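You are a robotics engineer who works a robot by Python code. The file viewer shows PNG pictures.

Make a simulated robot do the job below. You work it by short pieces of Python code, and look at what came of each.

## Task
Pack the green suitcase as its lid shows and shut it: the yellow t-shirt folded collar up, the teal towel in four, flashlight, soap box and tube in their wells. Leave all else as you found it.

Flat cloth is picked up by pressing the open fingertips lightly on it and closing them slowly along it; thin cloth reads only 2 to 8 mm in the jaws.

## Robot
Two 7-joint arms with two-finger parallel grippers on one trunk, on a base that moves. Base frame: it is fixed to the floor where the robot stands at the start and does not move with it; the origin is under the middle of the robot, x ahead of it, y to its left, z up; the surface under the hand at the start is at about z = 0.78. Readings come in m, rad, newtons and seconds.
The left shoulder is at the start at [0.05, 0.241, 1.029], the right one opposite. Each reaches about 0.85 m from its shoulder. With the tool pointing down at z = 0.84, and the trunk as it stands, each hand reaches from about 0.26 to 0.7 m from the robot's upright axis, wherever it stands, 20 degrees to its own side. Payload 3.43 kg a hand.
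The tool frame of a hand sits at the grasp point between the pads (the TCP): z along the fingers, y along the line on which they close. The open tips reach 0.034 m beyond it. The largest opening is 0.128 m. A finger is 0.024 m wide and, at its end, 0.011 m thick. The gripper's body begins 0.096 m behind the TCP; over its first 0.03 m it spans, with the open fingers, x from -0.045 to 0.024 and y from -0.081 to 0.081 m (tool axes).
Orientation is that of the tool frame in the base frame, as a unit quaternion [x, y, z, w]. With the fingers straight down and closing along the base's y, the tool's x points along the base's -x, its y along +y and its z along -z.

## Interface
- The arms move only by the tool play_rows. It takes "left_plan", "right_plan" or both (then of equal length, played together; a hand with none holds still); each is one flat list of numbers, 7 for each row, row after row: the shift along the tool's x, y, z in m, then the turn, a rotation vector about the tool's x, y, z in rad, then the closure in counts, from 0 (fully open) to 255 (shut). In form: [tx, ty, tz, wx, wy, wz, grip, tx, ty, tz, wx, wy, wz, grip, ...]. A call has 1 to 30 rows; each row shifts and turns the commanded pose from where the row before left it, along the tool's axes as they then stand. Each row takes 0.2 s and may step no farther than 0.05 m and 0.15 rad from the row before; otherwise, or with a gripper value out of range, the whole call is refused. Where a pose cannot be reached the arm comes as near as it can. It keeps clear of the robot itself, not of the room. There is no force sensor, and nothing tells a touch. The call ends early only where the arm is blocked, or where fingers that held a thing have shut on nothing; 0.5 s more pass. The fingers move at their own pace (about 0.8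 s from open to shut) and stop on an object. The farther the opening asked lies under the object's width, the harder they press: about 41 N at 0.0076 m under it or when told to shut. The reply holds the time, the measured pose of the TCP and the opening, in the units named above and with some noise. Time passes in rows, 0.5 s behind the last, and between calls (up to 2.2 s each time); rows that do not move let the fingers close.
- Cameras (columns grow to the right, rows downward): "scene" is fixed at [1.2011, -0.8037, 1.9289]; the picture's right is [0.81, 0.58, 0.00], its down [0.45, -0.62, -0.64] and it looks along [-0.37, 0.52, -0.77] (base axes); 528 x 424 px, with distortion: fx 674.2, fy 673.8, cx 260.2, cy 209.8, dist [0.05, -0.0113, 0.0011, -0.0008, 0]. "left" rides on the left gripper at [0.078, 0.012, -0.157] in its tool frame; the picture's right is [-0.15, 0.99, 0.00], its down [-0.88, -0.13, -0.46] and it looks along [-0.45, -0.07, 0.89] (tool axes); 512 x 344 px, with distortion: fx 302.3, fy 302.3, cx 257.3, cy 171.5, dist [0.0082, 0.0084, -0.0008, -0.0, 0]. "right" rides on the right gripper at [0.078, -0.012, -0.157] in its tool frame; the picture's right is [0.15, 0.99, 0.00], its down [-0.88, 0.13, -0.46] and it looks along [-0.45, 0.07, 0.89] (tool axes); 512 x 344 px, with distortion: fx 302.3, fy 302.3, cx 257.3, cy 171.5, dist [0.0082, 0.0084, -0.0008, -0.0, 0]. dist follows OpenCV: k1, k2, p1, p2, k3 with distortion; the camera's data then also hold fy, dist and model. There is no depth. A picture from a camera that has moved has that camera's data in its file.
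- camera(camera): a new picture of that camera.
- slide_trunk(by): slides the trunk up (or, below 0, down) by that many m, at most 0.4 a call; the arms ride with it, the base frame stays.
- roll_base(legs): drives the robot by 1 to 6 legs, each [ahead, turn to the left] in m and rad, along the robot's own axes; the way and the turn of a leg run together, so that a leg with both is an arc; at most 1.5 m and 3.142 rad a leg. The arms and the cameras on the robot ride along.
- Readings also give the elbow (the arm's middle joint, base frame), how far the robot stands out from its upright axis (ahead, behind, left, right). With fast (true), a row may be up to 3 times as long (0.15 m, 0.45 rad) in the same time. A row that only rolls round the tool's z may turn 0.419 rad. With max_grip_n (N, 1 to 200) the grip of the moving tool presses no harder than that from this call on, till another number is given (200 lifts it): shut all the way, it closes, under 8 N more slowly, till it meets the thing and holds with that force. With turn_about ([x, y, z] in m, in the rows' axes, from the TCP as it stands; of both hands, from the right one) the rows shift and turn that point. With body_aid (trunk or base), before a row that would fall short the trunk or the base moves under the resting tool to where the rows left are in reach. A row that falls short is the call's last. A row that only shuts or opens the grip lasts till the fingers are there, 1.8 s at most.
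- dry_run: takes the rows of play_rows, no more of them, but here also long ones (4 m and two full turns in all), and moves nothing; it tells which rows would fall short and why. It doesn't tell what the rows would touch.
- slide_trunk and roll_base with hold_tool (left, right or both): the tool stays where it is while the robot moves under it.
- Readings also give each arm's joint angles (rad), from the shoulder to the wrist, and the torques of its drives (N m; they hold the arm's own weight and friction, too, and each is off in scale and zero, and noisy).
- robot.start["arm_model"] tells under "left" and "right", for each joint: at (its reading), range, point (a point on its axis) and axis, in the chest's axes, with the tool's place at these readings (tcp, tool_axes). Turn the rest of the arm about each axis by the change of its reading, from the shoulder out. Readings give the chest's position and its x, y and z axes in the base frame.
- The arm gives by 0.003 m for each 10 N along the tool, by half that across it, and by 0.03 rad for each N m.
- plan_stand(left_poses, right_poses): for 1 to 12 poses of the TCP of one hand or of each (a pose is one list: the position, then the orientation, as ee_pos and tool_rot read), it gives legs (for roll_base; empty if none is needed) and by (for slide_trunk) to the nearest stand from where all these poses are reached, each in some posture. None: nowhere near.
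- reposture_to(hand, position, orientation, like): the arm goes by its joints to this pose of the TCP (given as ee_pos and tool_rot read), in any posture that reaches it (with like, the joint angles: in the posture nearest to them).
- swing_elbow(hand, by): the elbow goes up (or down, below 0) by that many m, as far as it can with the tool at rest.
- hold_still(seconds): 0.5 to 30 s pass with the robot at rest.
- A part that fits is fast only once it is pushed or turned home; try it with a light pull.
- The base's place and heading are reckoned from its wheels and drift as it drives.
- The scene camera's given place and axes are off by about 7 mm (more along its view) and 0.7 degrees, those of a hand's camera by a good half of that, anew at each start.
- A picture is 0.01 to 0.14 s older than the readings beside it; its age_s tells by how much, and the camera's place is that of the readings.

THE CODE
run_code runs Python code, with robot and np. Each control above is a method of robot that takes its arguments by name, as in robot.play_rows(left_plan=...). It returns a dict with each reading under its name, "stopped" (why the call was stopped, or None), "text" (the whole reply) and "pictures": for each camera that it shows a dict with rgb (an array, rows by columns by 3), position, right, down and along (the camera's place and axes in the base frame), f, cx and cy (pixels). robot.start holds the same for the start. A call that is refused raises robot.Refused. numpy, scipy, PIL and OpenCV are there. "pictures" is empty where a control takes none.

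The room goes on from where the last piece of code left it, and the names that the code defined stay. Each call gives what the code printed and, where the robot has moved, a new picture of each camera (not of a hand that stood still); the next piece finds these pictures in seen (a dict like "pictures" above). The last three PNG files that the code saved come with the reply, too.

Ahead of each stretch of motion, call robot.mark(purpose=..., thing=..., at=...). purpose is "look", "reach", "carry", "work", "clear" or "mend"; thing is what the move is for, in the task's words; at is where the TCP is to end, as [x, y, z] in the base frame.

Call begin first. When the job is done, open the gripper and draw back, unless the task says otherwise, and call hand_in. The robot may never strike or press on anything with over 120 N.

Request:
begin()

```text
The code runs in /workdir/runs/start0.
time: 0.0
left_ee_pos: [0.4277, 0.1042, 0.9796]
left_tool_rot: [0.0, 1.0, -0.001, 0.0]
left_finger_gap: 0.1282
left_joint angles: [2.096, 0.494, -1.662, 1.653, -1.094, 1.693, -1.974]
left_joint torques: [12.23, 2.04, 5.82, -2.17, -0.19, -0.06, -0.01]
left_elbow: [0.295, 0.37, 1.17]
right_ee_pos: [0.3457, -0.2729, 0.9946]
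right_tool_rot: [0.0, 1.0, 0.0, 0.0]
right_finger_gap: 0.1282
right_joint angles: [2.634, 1.004, -2.138, 2.018, -0.948, 1.695, -2.248]
right_joint torques: [7.5, -4.75, 5.46, -3.69, 0.08, -0.06, -0.04]
right_elbow: [0.147, -0.494, 1.182]
trunk travel left (down, up): [-0.201, 0.2]
robot x, y, heading: [0.0019, 0.0025, 0.0]
stands out: [0.47, 0.28, 0.43, 0.56]
chest position: [-0.0, 0.0, 1.0295]
chest axes: [[1.0, 0.0, 0.0], [0.0, 1.0, 0.0], [0.0, 0.0, 1.0]]
at 0 s; pictures: scene, right, left
```

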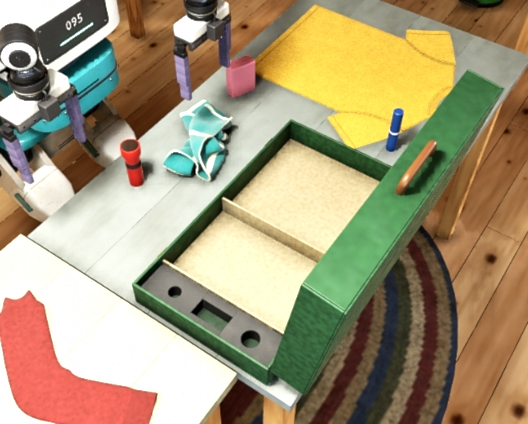

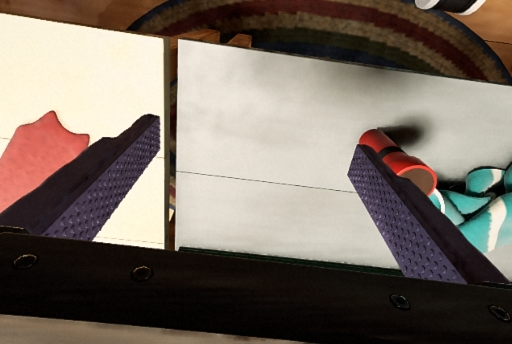

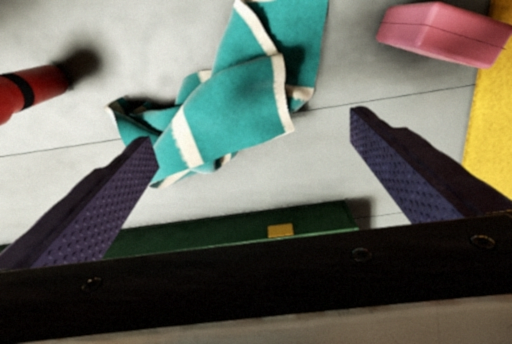

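```python
from PIL import Image
import cv2, json
print(robot.start.keys())
for k,v in robot.start.items():
    if k!='pictures': print(k, v)
for k,p in robot.start['pictures'].items():
    print(k,{a:b for a,b in p.items() if a!='rgb'})
def save(rgb,name,s=3,box=None):
    im=Image.fromarray(np.asarray(rgb).astype(np.uint8))
    if box: im=im.crop(box)
    im=im.resize((int(im.width*s),int(im.height*s)),Image.LANCZOS); im.save(name)
P=robot.start['pictures']
save(P['scene']['rgb'],'s.png',3)
save(P['left']['rgb'],'l.png',2)
save(P['right']['rgb'],'r.png',2)
```

```text
dict_keys(['stopped', 'text', 'time', 'left_ee_pos', 'left_tool_rot', 'left_finger_gap', 'left_joint angles', 'left_joint torques', 'left_elbow', 'right_ee_pos', 'right_tool_rot', 'right_finger_gap', 'right_joint angles', 'right_joint torques', 'right_elbow', 'trunk travel left (down, up)', 'robot x, y, heading', 'stands out', 'chest position', 'chest axes', 'pictures', 'arm_model'])
stopped None
text time: 0.0
left_ee_pos: [0.4277, 0.1042, 0.9796]
left_tool_rot: [0.0, 1.0, -0.001, 0.0]
left_finger_gap: 0.1282
left_joint angles: [2.096, 0.494, -1.662, 1.653, -1.094, 1.693, -1.974]
left_joint torques: [12.23, 2.04, 5.82, -2.17, -0.19, -0.06, -0.01]
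left_elbow: [0.295, 0.37, 1.17]
right_ee_pos: [0.3457, -0.2729, 0.9946]
right_tool_rot: [0.0, 1.0, 0.0, 0.0]
right_finger_gap: 0.1282
right_joint angles: [2.634, 1.004, -2.138, 2.018, -0.948, 1.695, -2.248]
right_joint torques: [7.5, -4.75, 5.46, -3.69, 0.08, -0.06, -0.04]
right_elbow: [0.147, -0.494, 1.182]
trunk travel left (down, up): [-0.201, 0.2]
robot x, y, heading: [0.0019, 0.0025, 0.0]
stands out: [0.47, 0.28, 0.43, 0.56]
chest position: [-0.0, 0.0, 1.0295]
chest axes: [[1.0, 0.0, 0.0], [0.0, 1.0, 0.0], [0.0, 0.0, 1.0]]
time 0.0
left_ee_pos [0.4277, 0.1042, 0.9796]
left_tool_rot [0.0, 1.0, -0.001, 0.0]
left_finger_gap 0.1282
left_joint angles [2.096, 0.494, -1.662, 1.653, -1.094, 1.693, -1.974]
left_joint torques [12.23, 2.04, 5.82, -2.17, -0.19, -0.06, -0.01]
left_elbow [0.295, 0.37, 1.17]
right_ee_pos [0.3457, -0.2729, 0.9946]
right_tool_rot [0.0, 1.0, 0.0, 0.0]
right_finger_gap 0.1282
right_joint angles [2.634, 1.004, -2.138, 2.018, -0.948, 1.695, -2.248]
right_joint torques [7.5, -4.75, 5.46, -3.69, 0.08, -0.06, -0.04]
right_elbow [0.147, -0.494, 1.182]
trunk travel left (down, up) [-0.201, 0.2]
robot x, y, heading [0.0019, 0.0025, 0.0]
stands out [0.47, 0.28, 0.43, 0.56]
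chest position [-0.0, 0.0, 1.0295]
chest axes [[1.0, 0.0, 0.0], [0.0, 1.0, 0.0], [0.0, 0.0, 1.0]]
arm_model {'left': {'at': [2.09701, 0.49358, -1.66086, 1.65283, -1.09485, 1.69245, -1.97362], 'range': [[-1.15192, 2.96706], [-0.40143, 2.56563], [-2.56563, 2.56563], [0.03491, 2.51327], [-2.86234, 2.86234], [-2.00713, 2.00713], [-3.00197, 3.00197]], 'point': [[0.05, 0.1768, 0.0], [0.05, 0.2412, 0.0], [0.1208, 0.2852, 0.0411], [0.2951, 0.3705, 0.1403], [0.3484, 0.2908, 0.1611], [0.4278, 0.1046, 0.1861], [0.4278, 0.1045, 0.1311]], 'axis': [[0.0, -1.0, 0.0], [-0.5022, 0.0, 0.8647], [-0.7615, -0.4737, -0.4423], [0.4634, 0.0791, -0.8826], [-0.3892, 0.913, -0.1225], [0.9199, 0.392, -0.0009], [0.0004, 0.0015, 1.0]], 'slides': [False, False, False, False, False, False, False], 'tcp': [0.4277, 0.1042, -0.0499], 'tool_axes': [[-1.0, -0.0001, 0.0004], [-0.0001, 1.0, -0.0015], [-0.0004, -0.0015, -1.0]]}, 'right': {'at': [2.6337, 1.00356, -2.13716, 2.01725, -0.94754, 1.69402, -2.24833], 'range': [[-1.15192, 2.96706], [-0.40143, 2.56563], [-2.56563, 2.56563], [0.03491, 2.51327], [-2.86234, 2.86234], [-2.00713, 2.00713], [-3.00197, 3.00197]], 'point': [[0.05, -0.1767, 0.0], [0.05, -0.2411, 0.0], [0.0743, -0.3196, 0.0437], [0.1473, -0.4935, 0.1527], [0.2188, -0.4306, 0.1761], [0.3457, -0.2729, 0.2012], [0.3457, -0.2729, 0.1462]], 'axis': [[0.0, -1.0, 0.0], [0.8738, 0.0, -0.4864], [0.2613, -0.8434, 0.4694], [-0.5172, 0.2883, 0.8059], [0.6223, 0.7731, 0.1228], [-0.779, 0.627, 0.0001], [-0.0001, 0.0, -1.0]], 'slides': [False, False, False, False, False, False, False], 'tcp': [0.3457, -0.2729, -0.0348], 'tool_axes': [[-1.0, 0.0002, 0.0001], [0.0002, 1.0, 0.0], [-0.0001, 0.0, -1.0]]}}
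scene {'position': array([ 1.2011, -0.8037,  1.9289]), 'right': array([0.8143, 0.5804, 0.    ]), 'down': array([ 0.445 , -0.6243, -0.642 ]), 'along': array([-0.3726,  0.5228, -0.7667]), 'f': 674.2, 'cx': 260.2, 'cy': 209.8, 'fy': 673.8, 'dist': array([ 0.05  , -0.0113,  0.0011, -0.0008,  0.    ]), 'model': 'radial', 'age_s': 0.078}
right {'position': array([ 0.2686, -0.2835,  1.1517]), 'right': array([-1.469e-01,  9.892e-01,  2.000e-04]), 'down': array([0.8805, 0.1306, 0.4557]), 'along': array([ 0.4507,  0.0671, -0.8902]), 'f': 302.3, 'cx': 257.3, 'cy': 171.5, 'fy': 302.3, 'dist': array([ 0.0082,  0.0084, -0.0008, -0.    ,  0.    ]), 'model': 'radial', 'age_s': 0.03}
left {'position': array([0.3496, 0.1152, 1.136 ]), 'right': array([ 0.1455,  0.9893, -0.0013]), 'down': array([ 0.8809, -0.129 ,  0.4555]), 'along': array([ 0.4504, -0.0674, -0.8903]), 'f': 302.3, 'cx': 257.3, 'cy': 171.5, 'fy': 302.3, 'dist': array([ 0.0082,  0.0084, -0.0008, -0.    ,  0.    ]), 'model': 'radial', 'age_s': 0.046}
at 0 s; pictures: s.png, l.png, r.png
```

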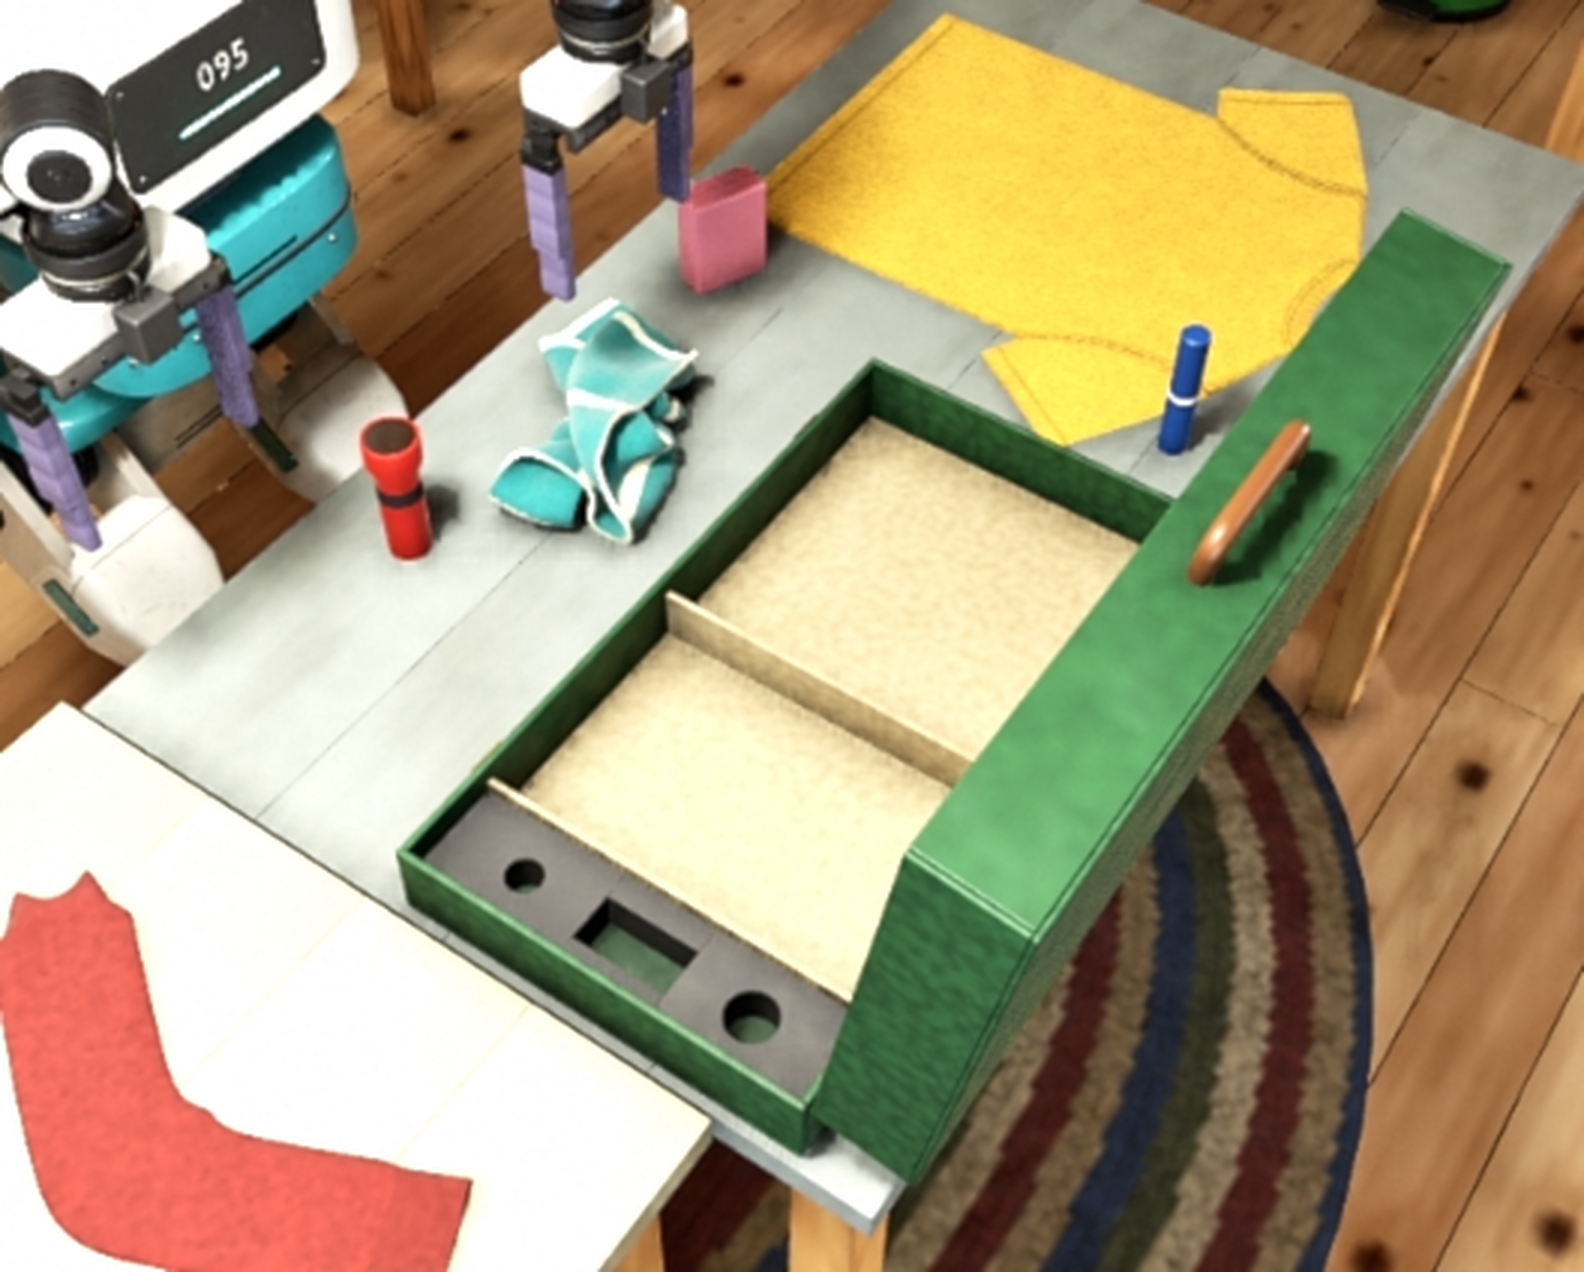

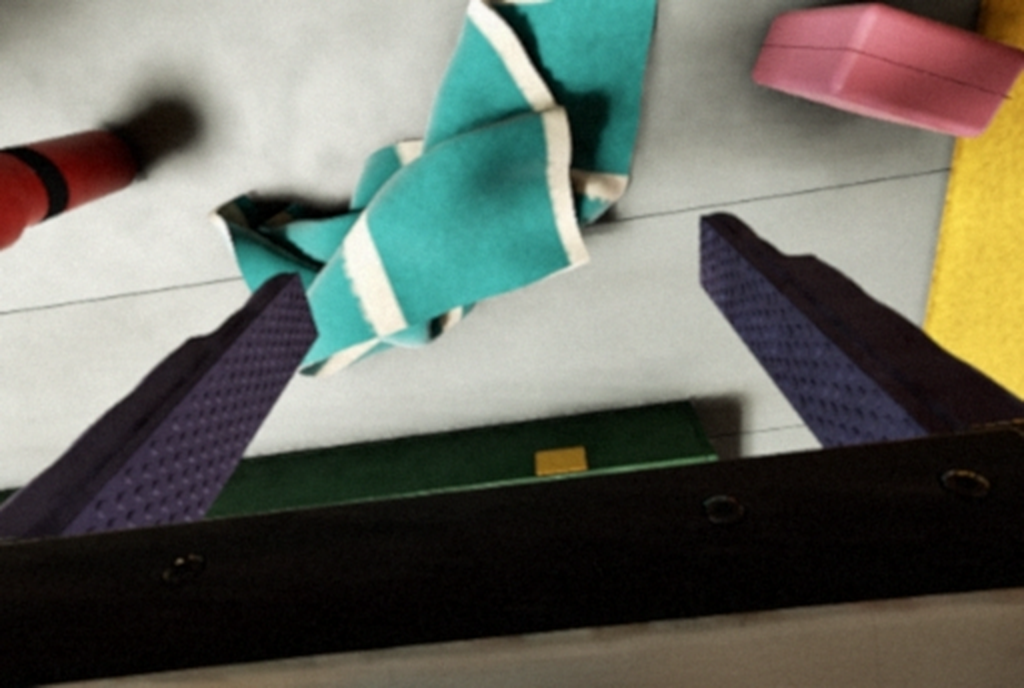

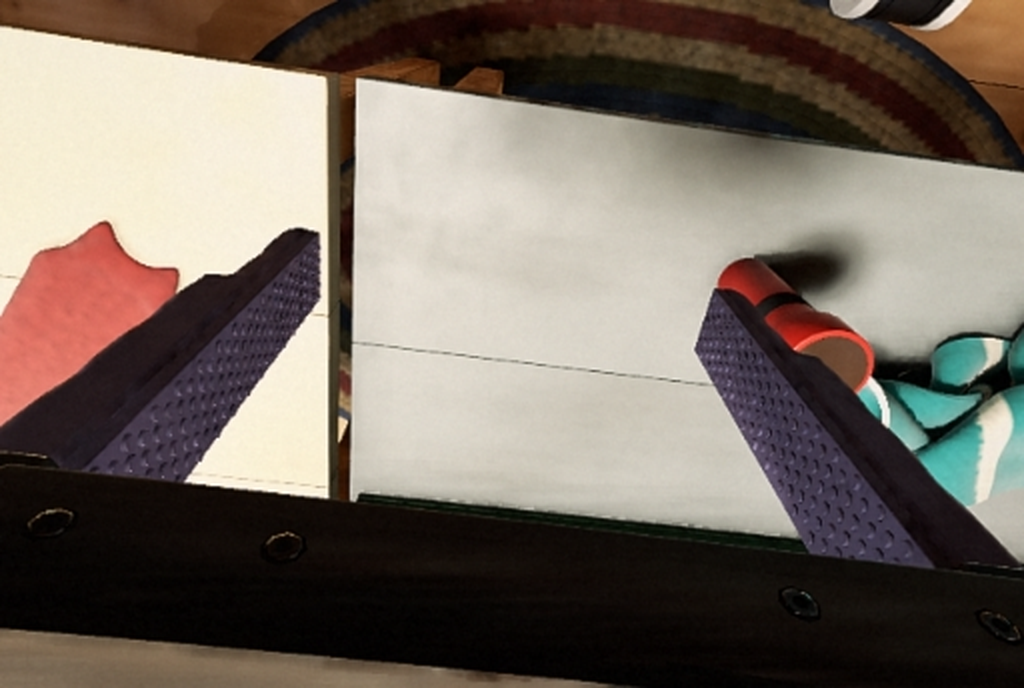

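```python
from scipy.spatial.transform import Rotation as Rot
from PIL import ImageDraw
def camR(p): 
    R=np.array([p['right'],p['down'],p['along']],float)
    u,s,vt=np.linalg.svd(R); return u@vt
def camK(p): return np.array([[p['f'],0,p['cx']],[0,p.get('fy',p['f']),p['cy']],[0,0,1.]])
def proj(p,X):
    X=np.atleast_2d(np.array(X,float)); Y=(X-np.array(p['position']))@camR(p).T
    uv,_=cv2.projectPoints(Y.reshape(-1,1,3),np.zeros(3),np.zeros(3),camK(p),np.array(p['dist'],float))
    return uv.reshape(-1,2)
def ray(p,uv):
    n=cv2.undistortPoints(np.array(uv,float).reshape(-1,1,2),camK(p),np.array(p['dist'],float)).reshape(-1,2)
    d=np.c_[n,np.ones(len(n))]@camR(p); return d/np.linalg.norm(d,axis=1)[:,None]
def back(p,uv,z):
    d=ray(p,uv); o=np.array(p['position']); t=(z-o[2])/d[:,2]; return o+d*t[:,None]
def tri(obs):
    A=np.zeros((3,3));b=np.zeros(3)
    for p,uv in obs:
        d=ray(p,[uv])[0]; M=np.eye(3)-np.outer(d,d); A+=M; b+=M@np.array(p['position'])
    X=np.linalg.solve(A,b)
    return X,[np.round(proj(p,X)[0]-np.array(uv),1).tolist() for p,uv in obs]
def ortho(p,z,xr,yr,res=0.001,name=None,grid=0.05):
    # picture up = +x, picture left = +y
    xs=np.arange(xr[1],xr[0],-res); ys=np.arange(yr[1],yr[0],-res)
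    XX,YY=np.meshgrid(xs,ys,indexing='ij')
    X=np.c_[XX.ravel(),YY.ravel(),np.full(XX.size,z)]
    Y=(X-np.array(p['position']))@camR(p).T
    xn=Y[:,0]/Y[:,2]; yn=Y[:,1]/Y[:,2]; r2=xn**2+yn**2; k1,k2,p1,p2,k3=p['dist']
    g=1+k1*r2+k2*r2**2
    xd=xn*g+2*p1*xn*yn+p2*(r2+2*xn**2); yd=yn*g+p1*(r2+2*yn**2)+2*p2*xn*yn
    u=xd*p['f']+p['cx']; v=yd*p.get('fy',p['f'])+p['cy']
    bad=(Y[:,2]<=0.01)|(r2>3); u[bad]=-10; v[bad]=-10
    im=cv2.remap(np.asarray(p['rgb']).astype(np.uint8),u.reshape(XX.shape).astype(np.float32),v.reshape(XX.shape).astype(np.float32),cv2.INTER_CUBIC)
    if name:
        I=Image.fromarray(im); d=ImageDraw.Draw(I,'RGBA')
        if grid:
            for x in np.arange(np.ceil(xr[0]/grid)*grid,xr[1],grid):
                r=(xr[1]-x)/res; d.line([(0,r),(I.width,r)],fill=(0,0,255,70)); d.text((2,r-11),'%.2f'%x,fill=(255,0,0,255))
            for y in np.arange(np.ceil(yr[0]/grid)*grid,yr[1],grid):
                c=(yr[1]-y)/res; d.line([(c,0),(c,I.height)],fill=(0,0,255,70)); d.text((c+2,2),'%.2f'%y,fill=(255,0,0,255))
        I.save(name)
    return im
np.set_printoptions(precision=4,suppress=True,linewidth=150)
S0=P['scene']
ortho(S0,0.78,(0.1,1.05),(-0.6,0.95),0.001,'o.png')
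ortho(P['left'],0.78,(0.2,0.7),(-0.3,0.5),0.001,'ol.png')
ortho(P['right'],0.78,(0.1,0.7),(-0.7,0.2),0.001,'or.png')
```

```text
at 0 s; pictures: o.png, ol.png, or.png
```

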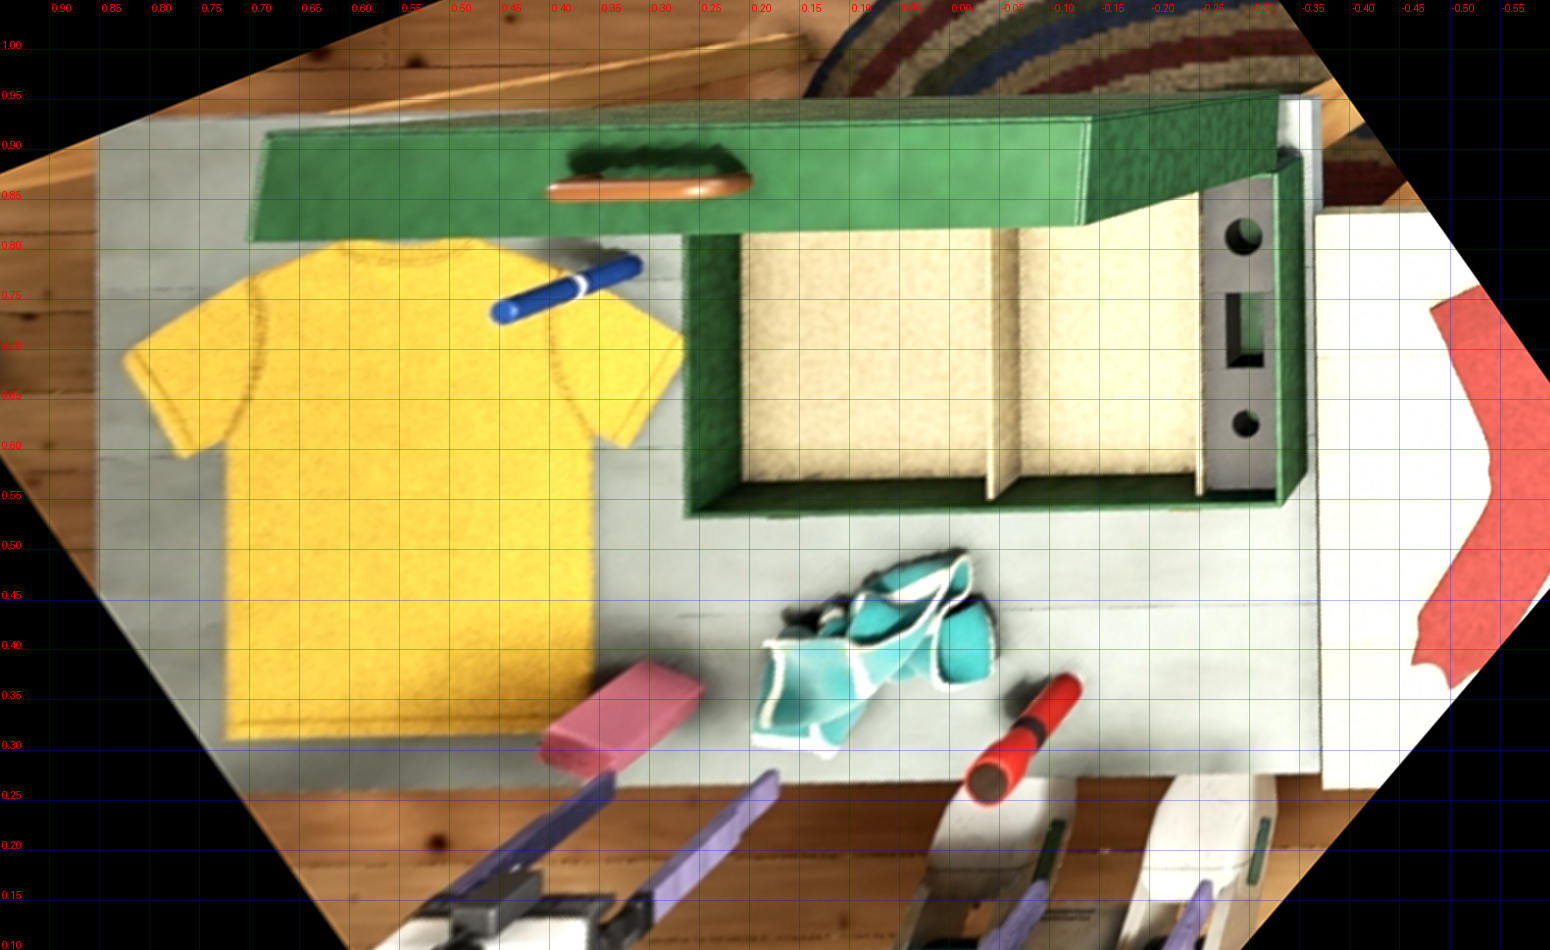

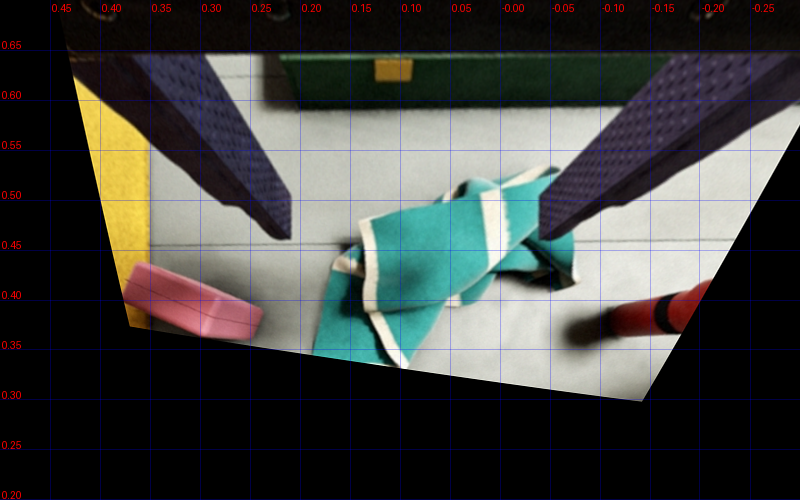

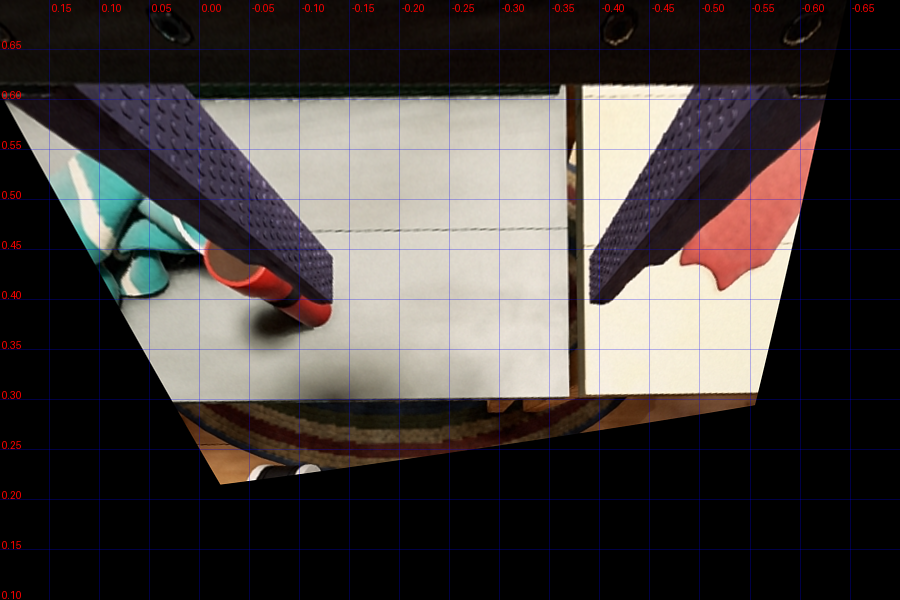

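```python
from scipy.spatial.transform import Slerp
from scipy.interpolate import PchipInterpolator, CubicSpline
R0=Rot.from_matrix(np.diag([-1.,1,-1]))
def ori(yaw=0,tilt=0,roll=0,side=0):
    return Rot.from_euler('z',yaw,degrees=True)*Rot.from_euler('x',side,degrees=True)*Rot.from_euler('y',-tilt,degrees=True)*R0*Rot.from_euler('z',roll,degrees=True)
last=robot.start
cmd={}
def sync(r,hands=('left','right')):
    for h in hands:
        g=cmd[h][2] if h in cmd else 0
        cmd[h]=(np.array(r[h+'_ee_pos'],float),Rot.from_quat(r[h+'_tool_rot']),g)
sync(last)
def G(gap): return float(np.clip(255*(1-gap/0.1282),0,255))
def torows(start,poses):
    p,R,_=start; out=[]
    for q,Q,g in poses:
        t=R.inv().apply(q-p); w=(R.inv()*Q).as_rotvec()
        out+= [float(a) for a in t]+[float(a) for a in w]+[float(g)]
        p,R=q,Q
    return out
def path(start,wps,v=0.04,w=0.12,n=None,smooth=True,ease=True):
    # wps: list of (p,R,g); a smooth curve through them, eased at the ends
    if isinstance(start,str): start=cmd[start]
    W=[start]
    for a in wps:
        p=W[-1][0] if a[0] is None else np.array(a[0],float)
        R=W[-1][1] if len(a)<2 or a[1] is None else a[1]
        g=W[-1][2] if len(a)<3 or a[2] is None else a[2]
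        W.append((p,R,g))
    d=[max(np.linalg.norm(W[i+1][0]-W[i][0])/v,(W[i][1].inv()*W[i+1][1]).magnitude()/w,1e-3) for i in range(len(W)-1)]
    s=np.r_[0,np.cumsum(d)]
    Pp=np.array([a[0] for a in W])
    f=PchipInterpolator(s,Pp) if (smooth and len(W)>2) else (lambda t: np.array([np.interp(t,s,Pp[:,k]) for k in range(3)]).T)
    sl=Slerp(s,Rot.concatenate([a[1] for a in W]))
    N=n or max(1,int(np.ceil(s[-1]))+(1 if ease else 0))
    while True:
        sp=np.ones(N)
        if ease and N>=3: sp[0]=0.5; sp[-1]=0.5
        t=np.minimum(np.cumsum(sp)/sp.sum()*s[-1],s[-1])
        out=[(np.array(f(x)),sl(x),float(np.interp(x,s,[a[2] for a in W]))) for x in t]
        r=np.array(torows(start,out)).reshape(-1,7)
        if np.linalg.norm(r[:,:3],axis=1).max()<=0.0495 and np.linalg.norm(r[:,3:6],axis=1).max()<=0.148: return out
        N+=1
def both(lw,rw,**k):
    a=path('left',lw,**k); b=path('right',rw,**k); n=max(len(a),len(b))
    k=dict(k); 
    while len(a)!=len(b):
        n=max(len(a),len(b)); k['n']=n; a=path('left',lw,**k); b=path('right',rw,**k)
    return a,b
def show(r):
    for h in ('left','right'):
        p=np.array(r[h+'_ee_pos']); e=(cmd[h][1].inv()*Rot.from_quat(r[h+'_tool_rot'])).magnitude()
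        print(h,'pos',p,'err',np.round((p-cmd[h][0])*1000,1),'rot err %.3f'%e,'gap',r[h+'_finger_gap'],'q',r[h+'_joint angles'])
    print('t',r['time'],'stopped',r['stopped'],'base',r['robot x, y, heading'],'chest',r['chest position'])
LOG=[]
def play(left=None,right=None,quiet=False,**k):
    global last
    n=max(len(left or []),len(right or []))
    if left and len(left)<n: left=left+[left[-1]]*(n-len(left))
    if right and len(right)<n: right=right+[right[-1]]*(n-len(right))
    for i in range(0,n,30):
        a={}
        if left: a['left_plan']=torows(cmd['left'],left[i:i+30])
        if right: a['right_plan']=torows(cmd['right'],right[i:i+30])
        r=robot.play_rows(**a,**k); last=r; LOG.append(r)
        if left: cmd['left']=left[i:i+30][-1]
        if right: cmd['right']=right[i:i+30][-1]
        if r['stopped']:
            print('STOPPED',r['text']); break
    if not quiet: show(r)
    return r
def dry(left=None,right=None):
    n=max(len(left or []),len(right or []))
    if left and len(left)<n: left=left+[left[-1]]*(n-len(left))
    if right and len(right)<n: right=right+[right[-1]]*(n-len(right))
    if n>30:
        idx=np.unique(np.round(np.linspace(0,n-1,30)).astype(int))
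        if left: left=[left[i] for i in idx]
        if right: right=[right[i] for i in idx]
    a={}
    if left: a['left_plan']=torows(cmd['left'],left)
    if right: a['right_plan']=torows(cmd['right'],right)
    r=robot.dry_run(**a); print(r['text']); return r
# rough geometry
def bs(u,v,z): return back(S0,[[u/3-0.5+1/6,v/3-0.5+1/6]],z)[0]
for nm,a,b in [('flash',(407,545),(390,437)),('tube',(1173,445),(1196,333))]:
    base=bs(*a,0.78)
    zs=np.linspace(0.8,1.0,201); e=[np.linalg.norm(bs(*b,z)[:2]-base[:2]) for z in zs]
    print(nm,base,zs[np.argmin(e)],min(e))
base=bs(408,900,0.78); zs=np.linspace(0.8,1.0,201); e=[np.linalg.norm(bs(400,853,z)[:2]-base[:2]) for z in zs]; print('case corner',base,zs[np.argmin(e)])
base=bs(805,1155,0.78); e=[np.linalg.norm(bs(805,1103,z)[:2]-base[:2]) for z in zs]; print('case corner',base,zs[np.argmin(e)])
zs=np.linspace(0.8,1.3,501)
for q in [(905,853),(1032,938),(818,1112),(912,1180)]:
    e=[abs(bs(*q,z)[1]-base[1]) for z in zs]; print('lid',q,bs(*q,zs[np.argmin(e)]))
r=dry(right=path('right',[([0.46,-0.20,1.02],ori(10,58))]))
print(r.keys())
```

```text
flash [ 0.3593 -0.1173  0.78  ] 0.895 0.004107048716060627
tube [0.7855 0.3197 0.78  ] 0.899 0.0005380457071119141
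case corner [ 0.5762 -0.3547  0.78  ] 0.8350000000000001
case corner [ 0.8954 -0.3502  0.78  ] 0.8480000000000001
lid (905, 853) [ 0.9472 -0.3501  1.153 ]
lid (1032, 938) [ 1.0157 -0.3504  1.145 ]
lid (818, 1112) [ 0.9038 -0.3501  0.846 ]
lid (912, 1180) [ 0.9693 -0.35    0.838 ]
every row is in reach
dict_keys(['stopped', 'text', 'every row is in reach', 'pictures'])
at 0 s; pictures: scene
```

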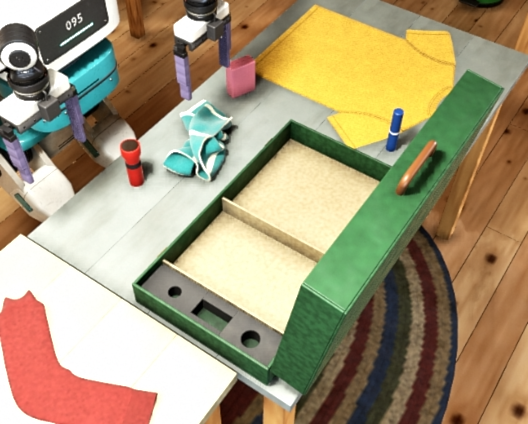

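```python
tgt=[0.52,-0.17,1.03]
pl=path('right',[(tgt,ori(6,60))])
robot.mark(purpose='look',thing='packing plan in the suitcase lid',at=tgt)
r=play(right=pl)
print(r['text']); print(r['pictures'].keys())
V1=robot.camera(camera='right')['pictures']['right']
save(V1['rgb'],'r.png',3)
```

```text
left pos [0.4277 0.1041 0.9796] err [ 0.  -0.1  0. ] rot err 0.000 gap 0.1282 q [2.096, 0.494, -1.662, 1.655, -1.096, 1.691, -1.972]
right pos [ 0.5204 -0.1701  1.0298] err [ 0.4 -0.1 -0.2] rot err 0.004 gap 0.1282 q [2.447, 0.852, -2.087, 2.264, -2.101, 1.084, -1.644]
t 2.5 stopped None base [0.0019, 0.0025, 0.0] chest [0.0, -0.0, 1.0304]
time: 2.5
left_ee_pos: [0.4277, 0.1041, 0.9796]
left_tool_rot: [0.0, 1.0, -0.001, 0.0]
left_finger_gap: 0.1282
left_joint angles: [2.096, 0.494, -1.662, 1.655, -1.096, 1.691, -1.972]
left_joint torques: [12.21, 2.82, 5.55, -2.33, -0.16, -0.08, 0.06]
left_elbow: [0.295, 0.371, 1.17]
right_ee_pos: [0.5204, -0.1701, 1.0298]
right_tool_rot: [-0.044, 0.864, 0.025, 0.5]
right_finger_gap: 0.1282
right_joint angles: [2.447, 0.852, -2.087, 2.264, -2.101, 1.084, -1.644]
right_joint torques: [9.12, -2.1, 6.02, -3.86, -0.74, -0.18, -0.05]
right_elbow: [0.197, -0.463, 1.191]
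right joints allow a turn about the tool's z of: [4.887, -1.571]
trunk travel left (down, up): [-0.201, 0.2]
robot x, y, heading: [0.0019, 0.0025, 0.0]
stands out: [0.56, 0.28, 0.43, 0.53]
chest position: [0.0, -0.0, 1.0304]
chest axes: [[1.0, 0.0, 0.0], [0.0, 1.0, 0.0], [0.0, 0.0, 1.0]]
dict_keys([])
at 2 s; pictures: scene, right, r.png
```

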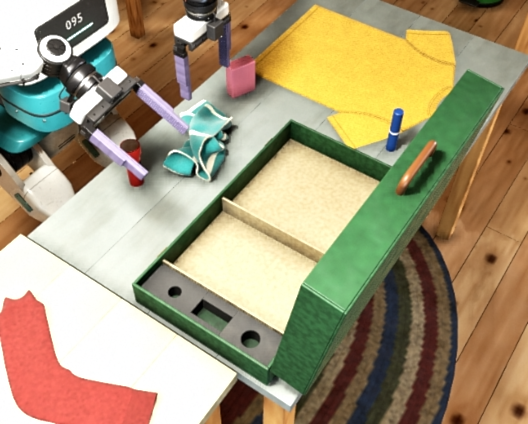

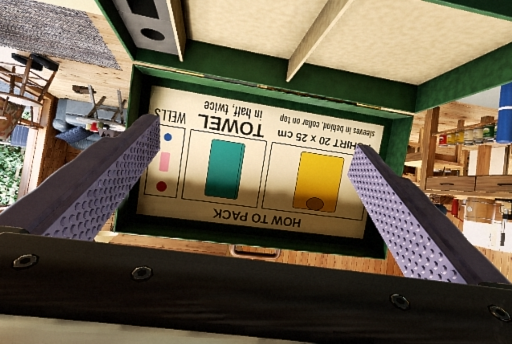

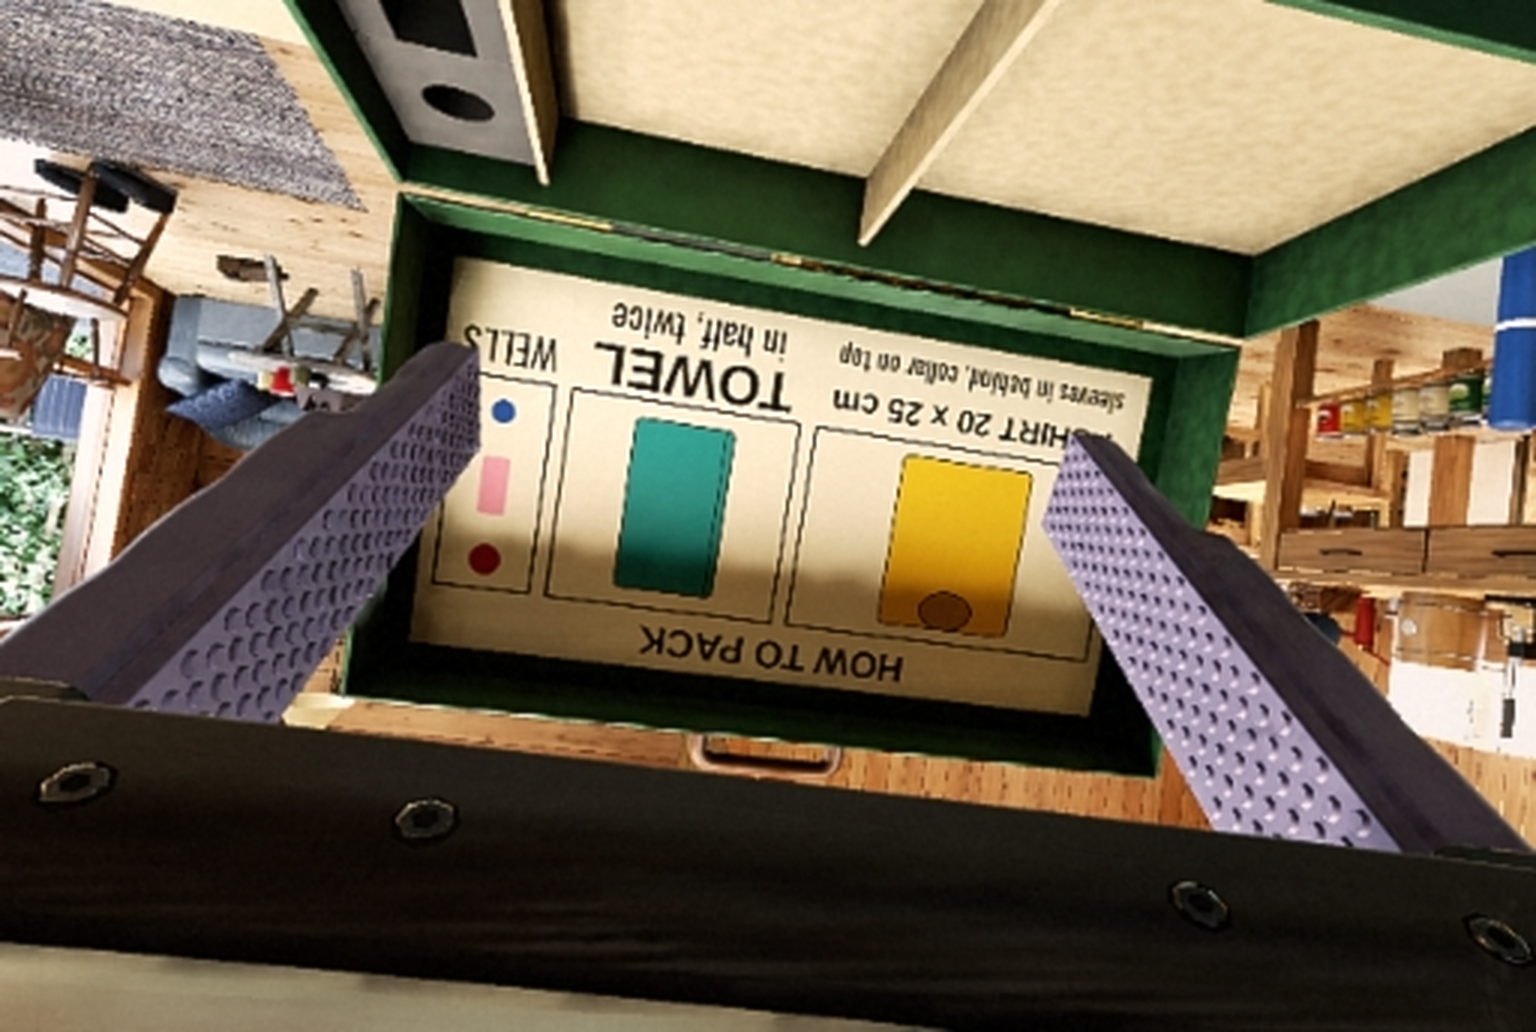

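```python
def snap(cam,n=6):
    ps=[robot.camera(camera=cam)['pictures'][cam] for i in range(n)]
    p=dict(ps[-1]); p['rgb']=np.mean([np.asarray(a['rgb'],float) for a in ps],0)
    for k in ('position','right','down','along'): p[k]=np.mean([np.array(a[k]) for a in ps],0)
    return p
V1=snap('right'); S1=snap('scene'); L1=snap('left')
st1=last
im=Image.fromarray(V1['rgb'].astype(np.uint8)).crop((100,50,430,280)).resize((1650,1150),Image.LANCZOS).rotate(187); im.save('r.png')
save(S1['rgb'],'s.png',6,(20,0,290,230))
print(last['time'])
```

```text
2.5
at 2 s; pictures: r.png, s.png
```

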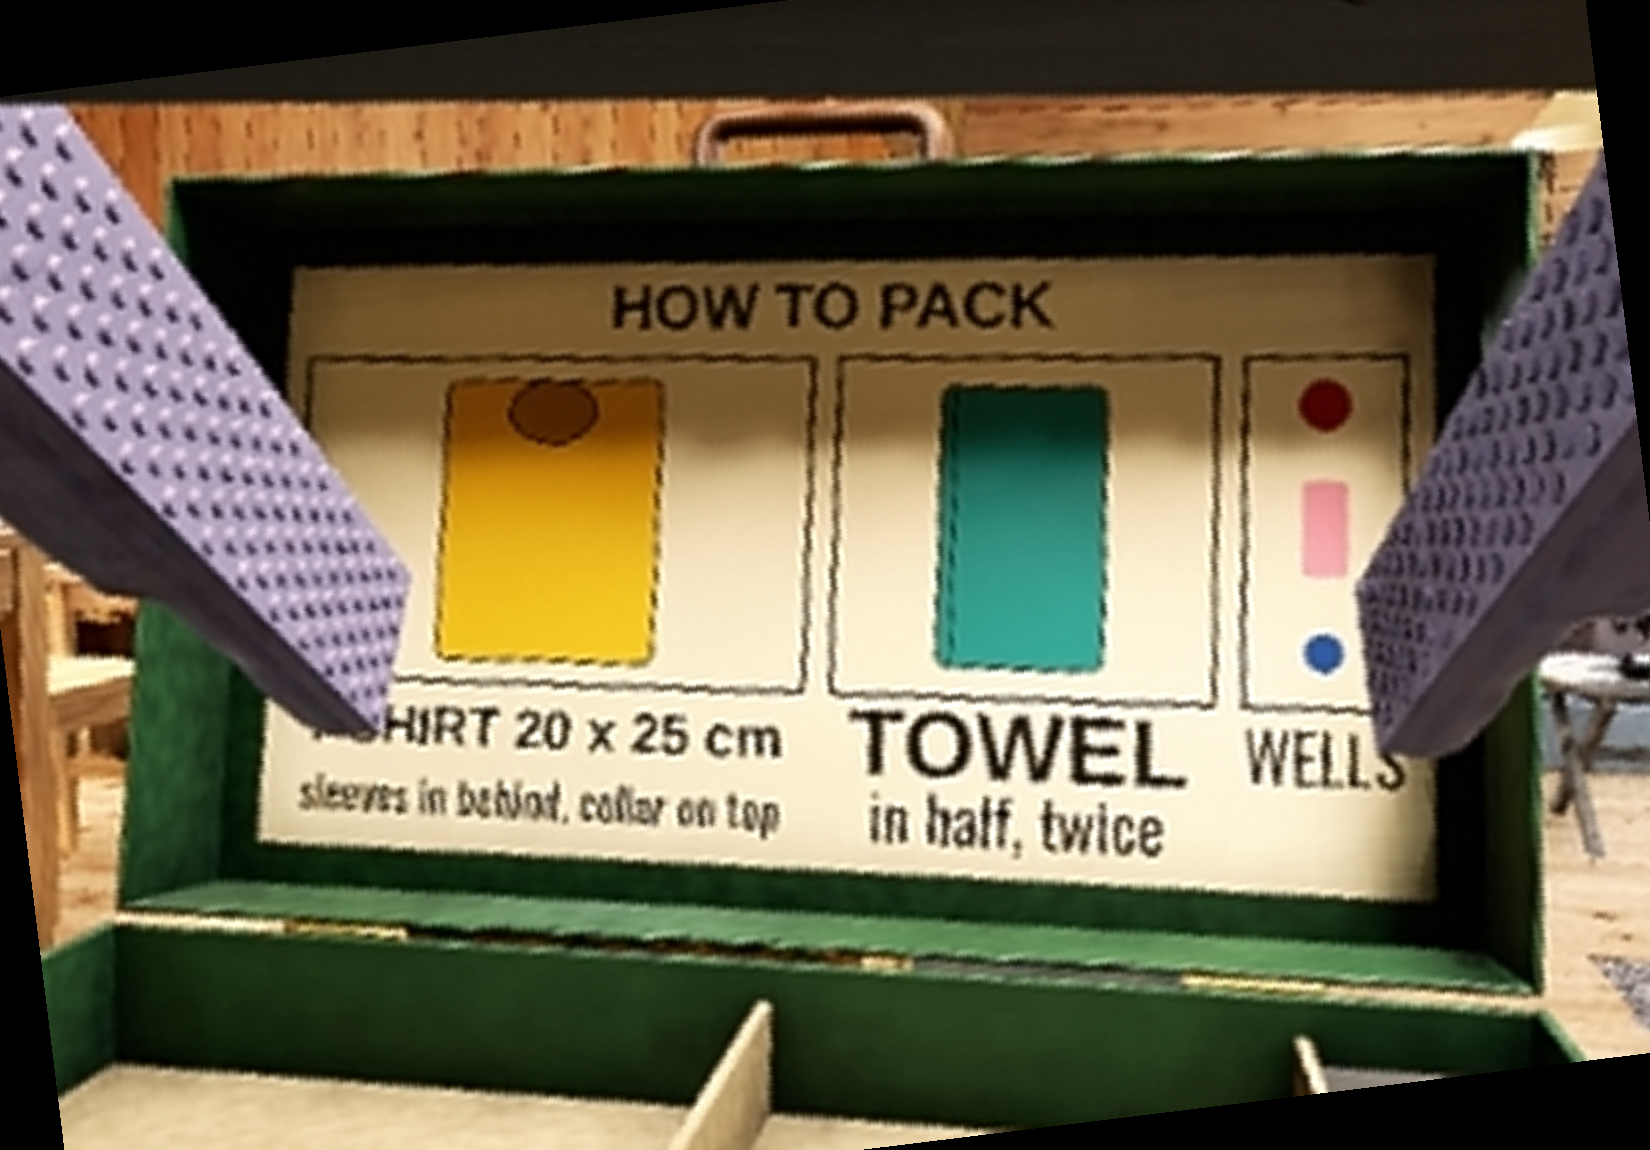

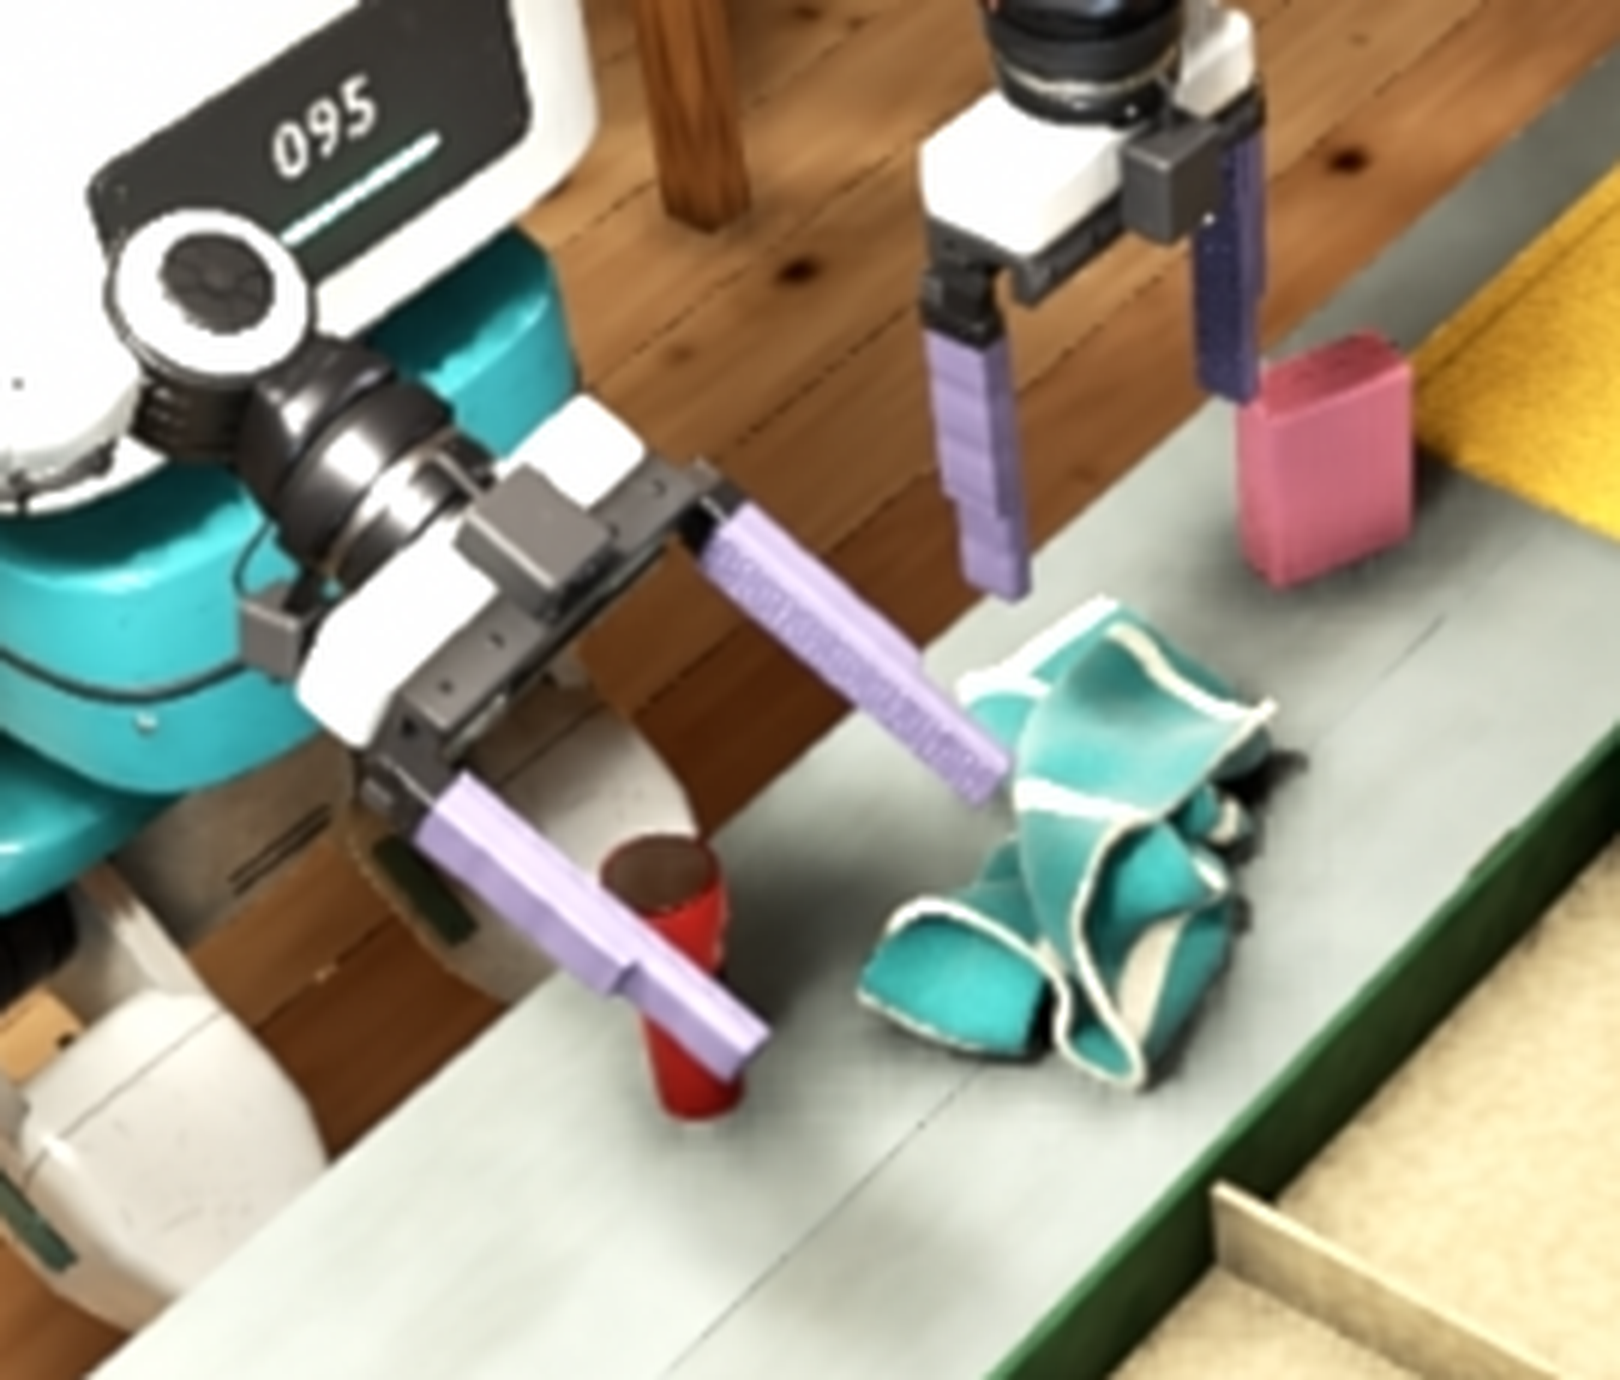

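```python
import time
def tool(r,h): return np.array(r[h+'_ee_pos']),Rot.from_quat(r[h+'_tool_rot'])
def tips(r,h):
    p,R=tool(r,h); g=r[h+'_finger_gap']/2
    return p+R.apply([[sx*0.012,sy*(g+t),0.034] for sy in (-1,1) for t in (0,0.011) for sx in (-1,1)])
def crop(p,box,s,pts=None,grid=10,lines=None):
    im=Image.fromarray(np.clip(np.asarray(p['rgb']),0,255).astype(np.uint8)).crop(box); im=im.resize((int(im.width*s),int(im.height*s)),Image.BICUBIC)
    d=ImageDraw.Draw(im,'RGBA')
    T=lambda u,v:((u-box[0]+0.5)*s,(v-box[1]+0.5)*s)
    if grid:
        for u in range(int(np.ceil(box[0]/grid))*grid,box[2],grid):
            x=T(u,0)[0]; d.line([(x,0),(x,im.height)],fill=(0,255,255,50)); d.text((x+2,2),str(u),fill=(255,0,255,255))
        for v in range(int(np.ceil(box[1]/grid))*grid,box[3],grid):
            y=T(0,v)[1]; d.line([(0,y),(im.width,y)],fill=(0,255,255,50)); d.text((2,y+2),str(v),fill=(255,0,255,255))
    if pts is not None:
        for u,v in proj(p,pts):
            x,y=T(u,v); d.ellipse([x-2.5,y-2.5,x+2.5,y+2.5],fill=(255,0,0,255))
    for L in (lines or []):
        d.line([T(u,v) for u,v in proj(p,L)],fill=(255,0,255,255),width=1)
    return im
def tile(ims,name,cols=2):
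    w=max(i.width for i in ims); h=max(i.height for i in ims); rows=(len(ims)+cols-1)//cols
    I=Image.new('RGB',(w*cols,h*rows))
    for k,i in enumerate(ims): I.paste(i,((k%cols)*w,(k//cols)*h))
    I.save(name)
tp=np.r_[tips(st1,'left'),tips(st1,'right'),tips(robot.start,'right')]
tile([crop(S1,(165,70,205,110),12,tp),crop(S1,(205,40,245,80),12,tp),crop(S1,(120,150,160,190),12,tp),crop(S1,(160,105,200,145),12,tp),crop(S0,(10,155,50,195),12,tp),crop(S0,(60,112,100,152),12,tp)],'a.png',3)
tile([crop(V1,(130,105,180,160),10,tp),crop(V1,(335,130,385,185),10,tp),crop(L1,(120,125,170,180),10,tp),crop(L1,(335,97,385,152),10,tp)],'b.png',2)
for nm,uv in [('screen',(73,30)),('chest low',(78,60)),('teal',(80,100)),('teal2',(85,88))]:
    d=ray(S0,[uv])[0]; o=S0['position']; print(nm,o+d*(-o[1]/d[1]))
for z in (0.1,0.2,0.25): print(back(S0,[(72,190),(134,135),(30,178),(112,118)],z))
print(back(S0,[(445,236),(135,35),(520,50),(480,3)],0))
```

```text
screen [0.1134 0.     1.0216]
chest low [0.1034 0.     0.9347]
teal [0.0696 0.     0.7955]
teal2 [0.1023 0.     0.8502]
[[-0.2955  0.1252  0.1   ]
 [-0.3081  0.4679  0.1   ]
 [-0.4622  0.0785  0.1   ]
 [-0.4447  0.4896  0.1   ]]
[[-0.2137  0.0744  0.2   ]
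 [-0.2255  0.3984  0.2   ]
 [-0.3713  0.0303  0.2   ]
 [-0.3547  0.4189  0.2   ]]
[[-0.1728  0.049   0.25  ]
 [-0.1843  0.3636  0.25  ]
 [-0.3258  0.0061  0.25  ]
 [-0.3097  0.3836  0.25  ]]
[[ 0.8772  0.798   0.    ]
 [-0.8472  1.0482  0.    ]
 [ 0.6807  1.9903  0.    ]
 [ 0.3745  2.2385  0.    ]]
at 2 s; pictures: a.png, b.png
```

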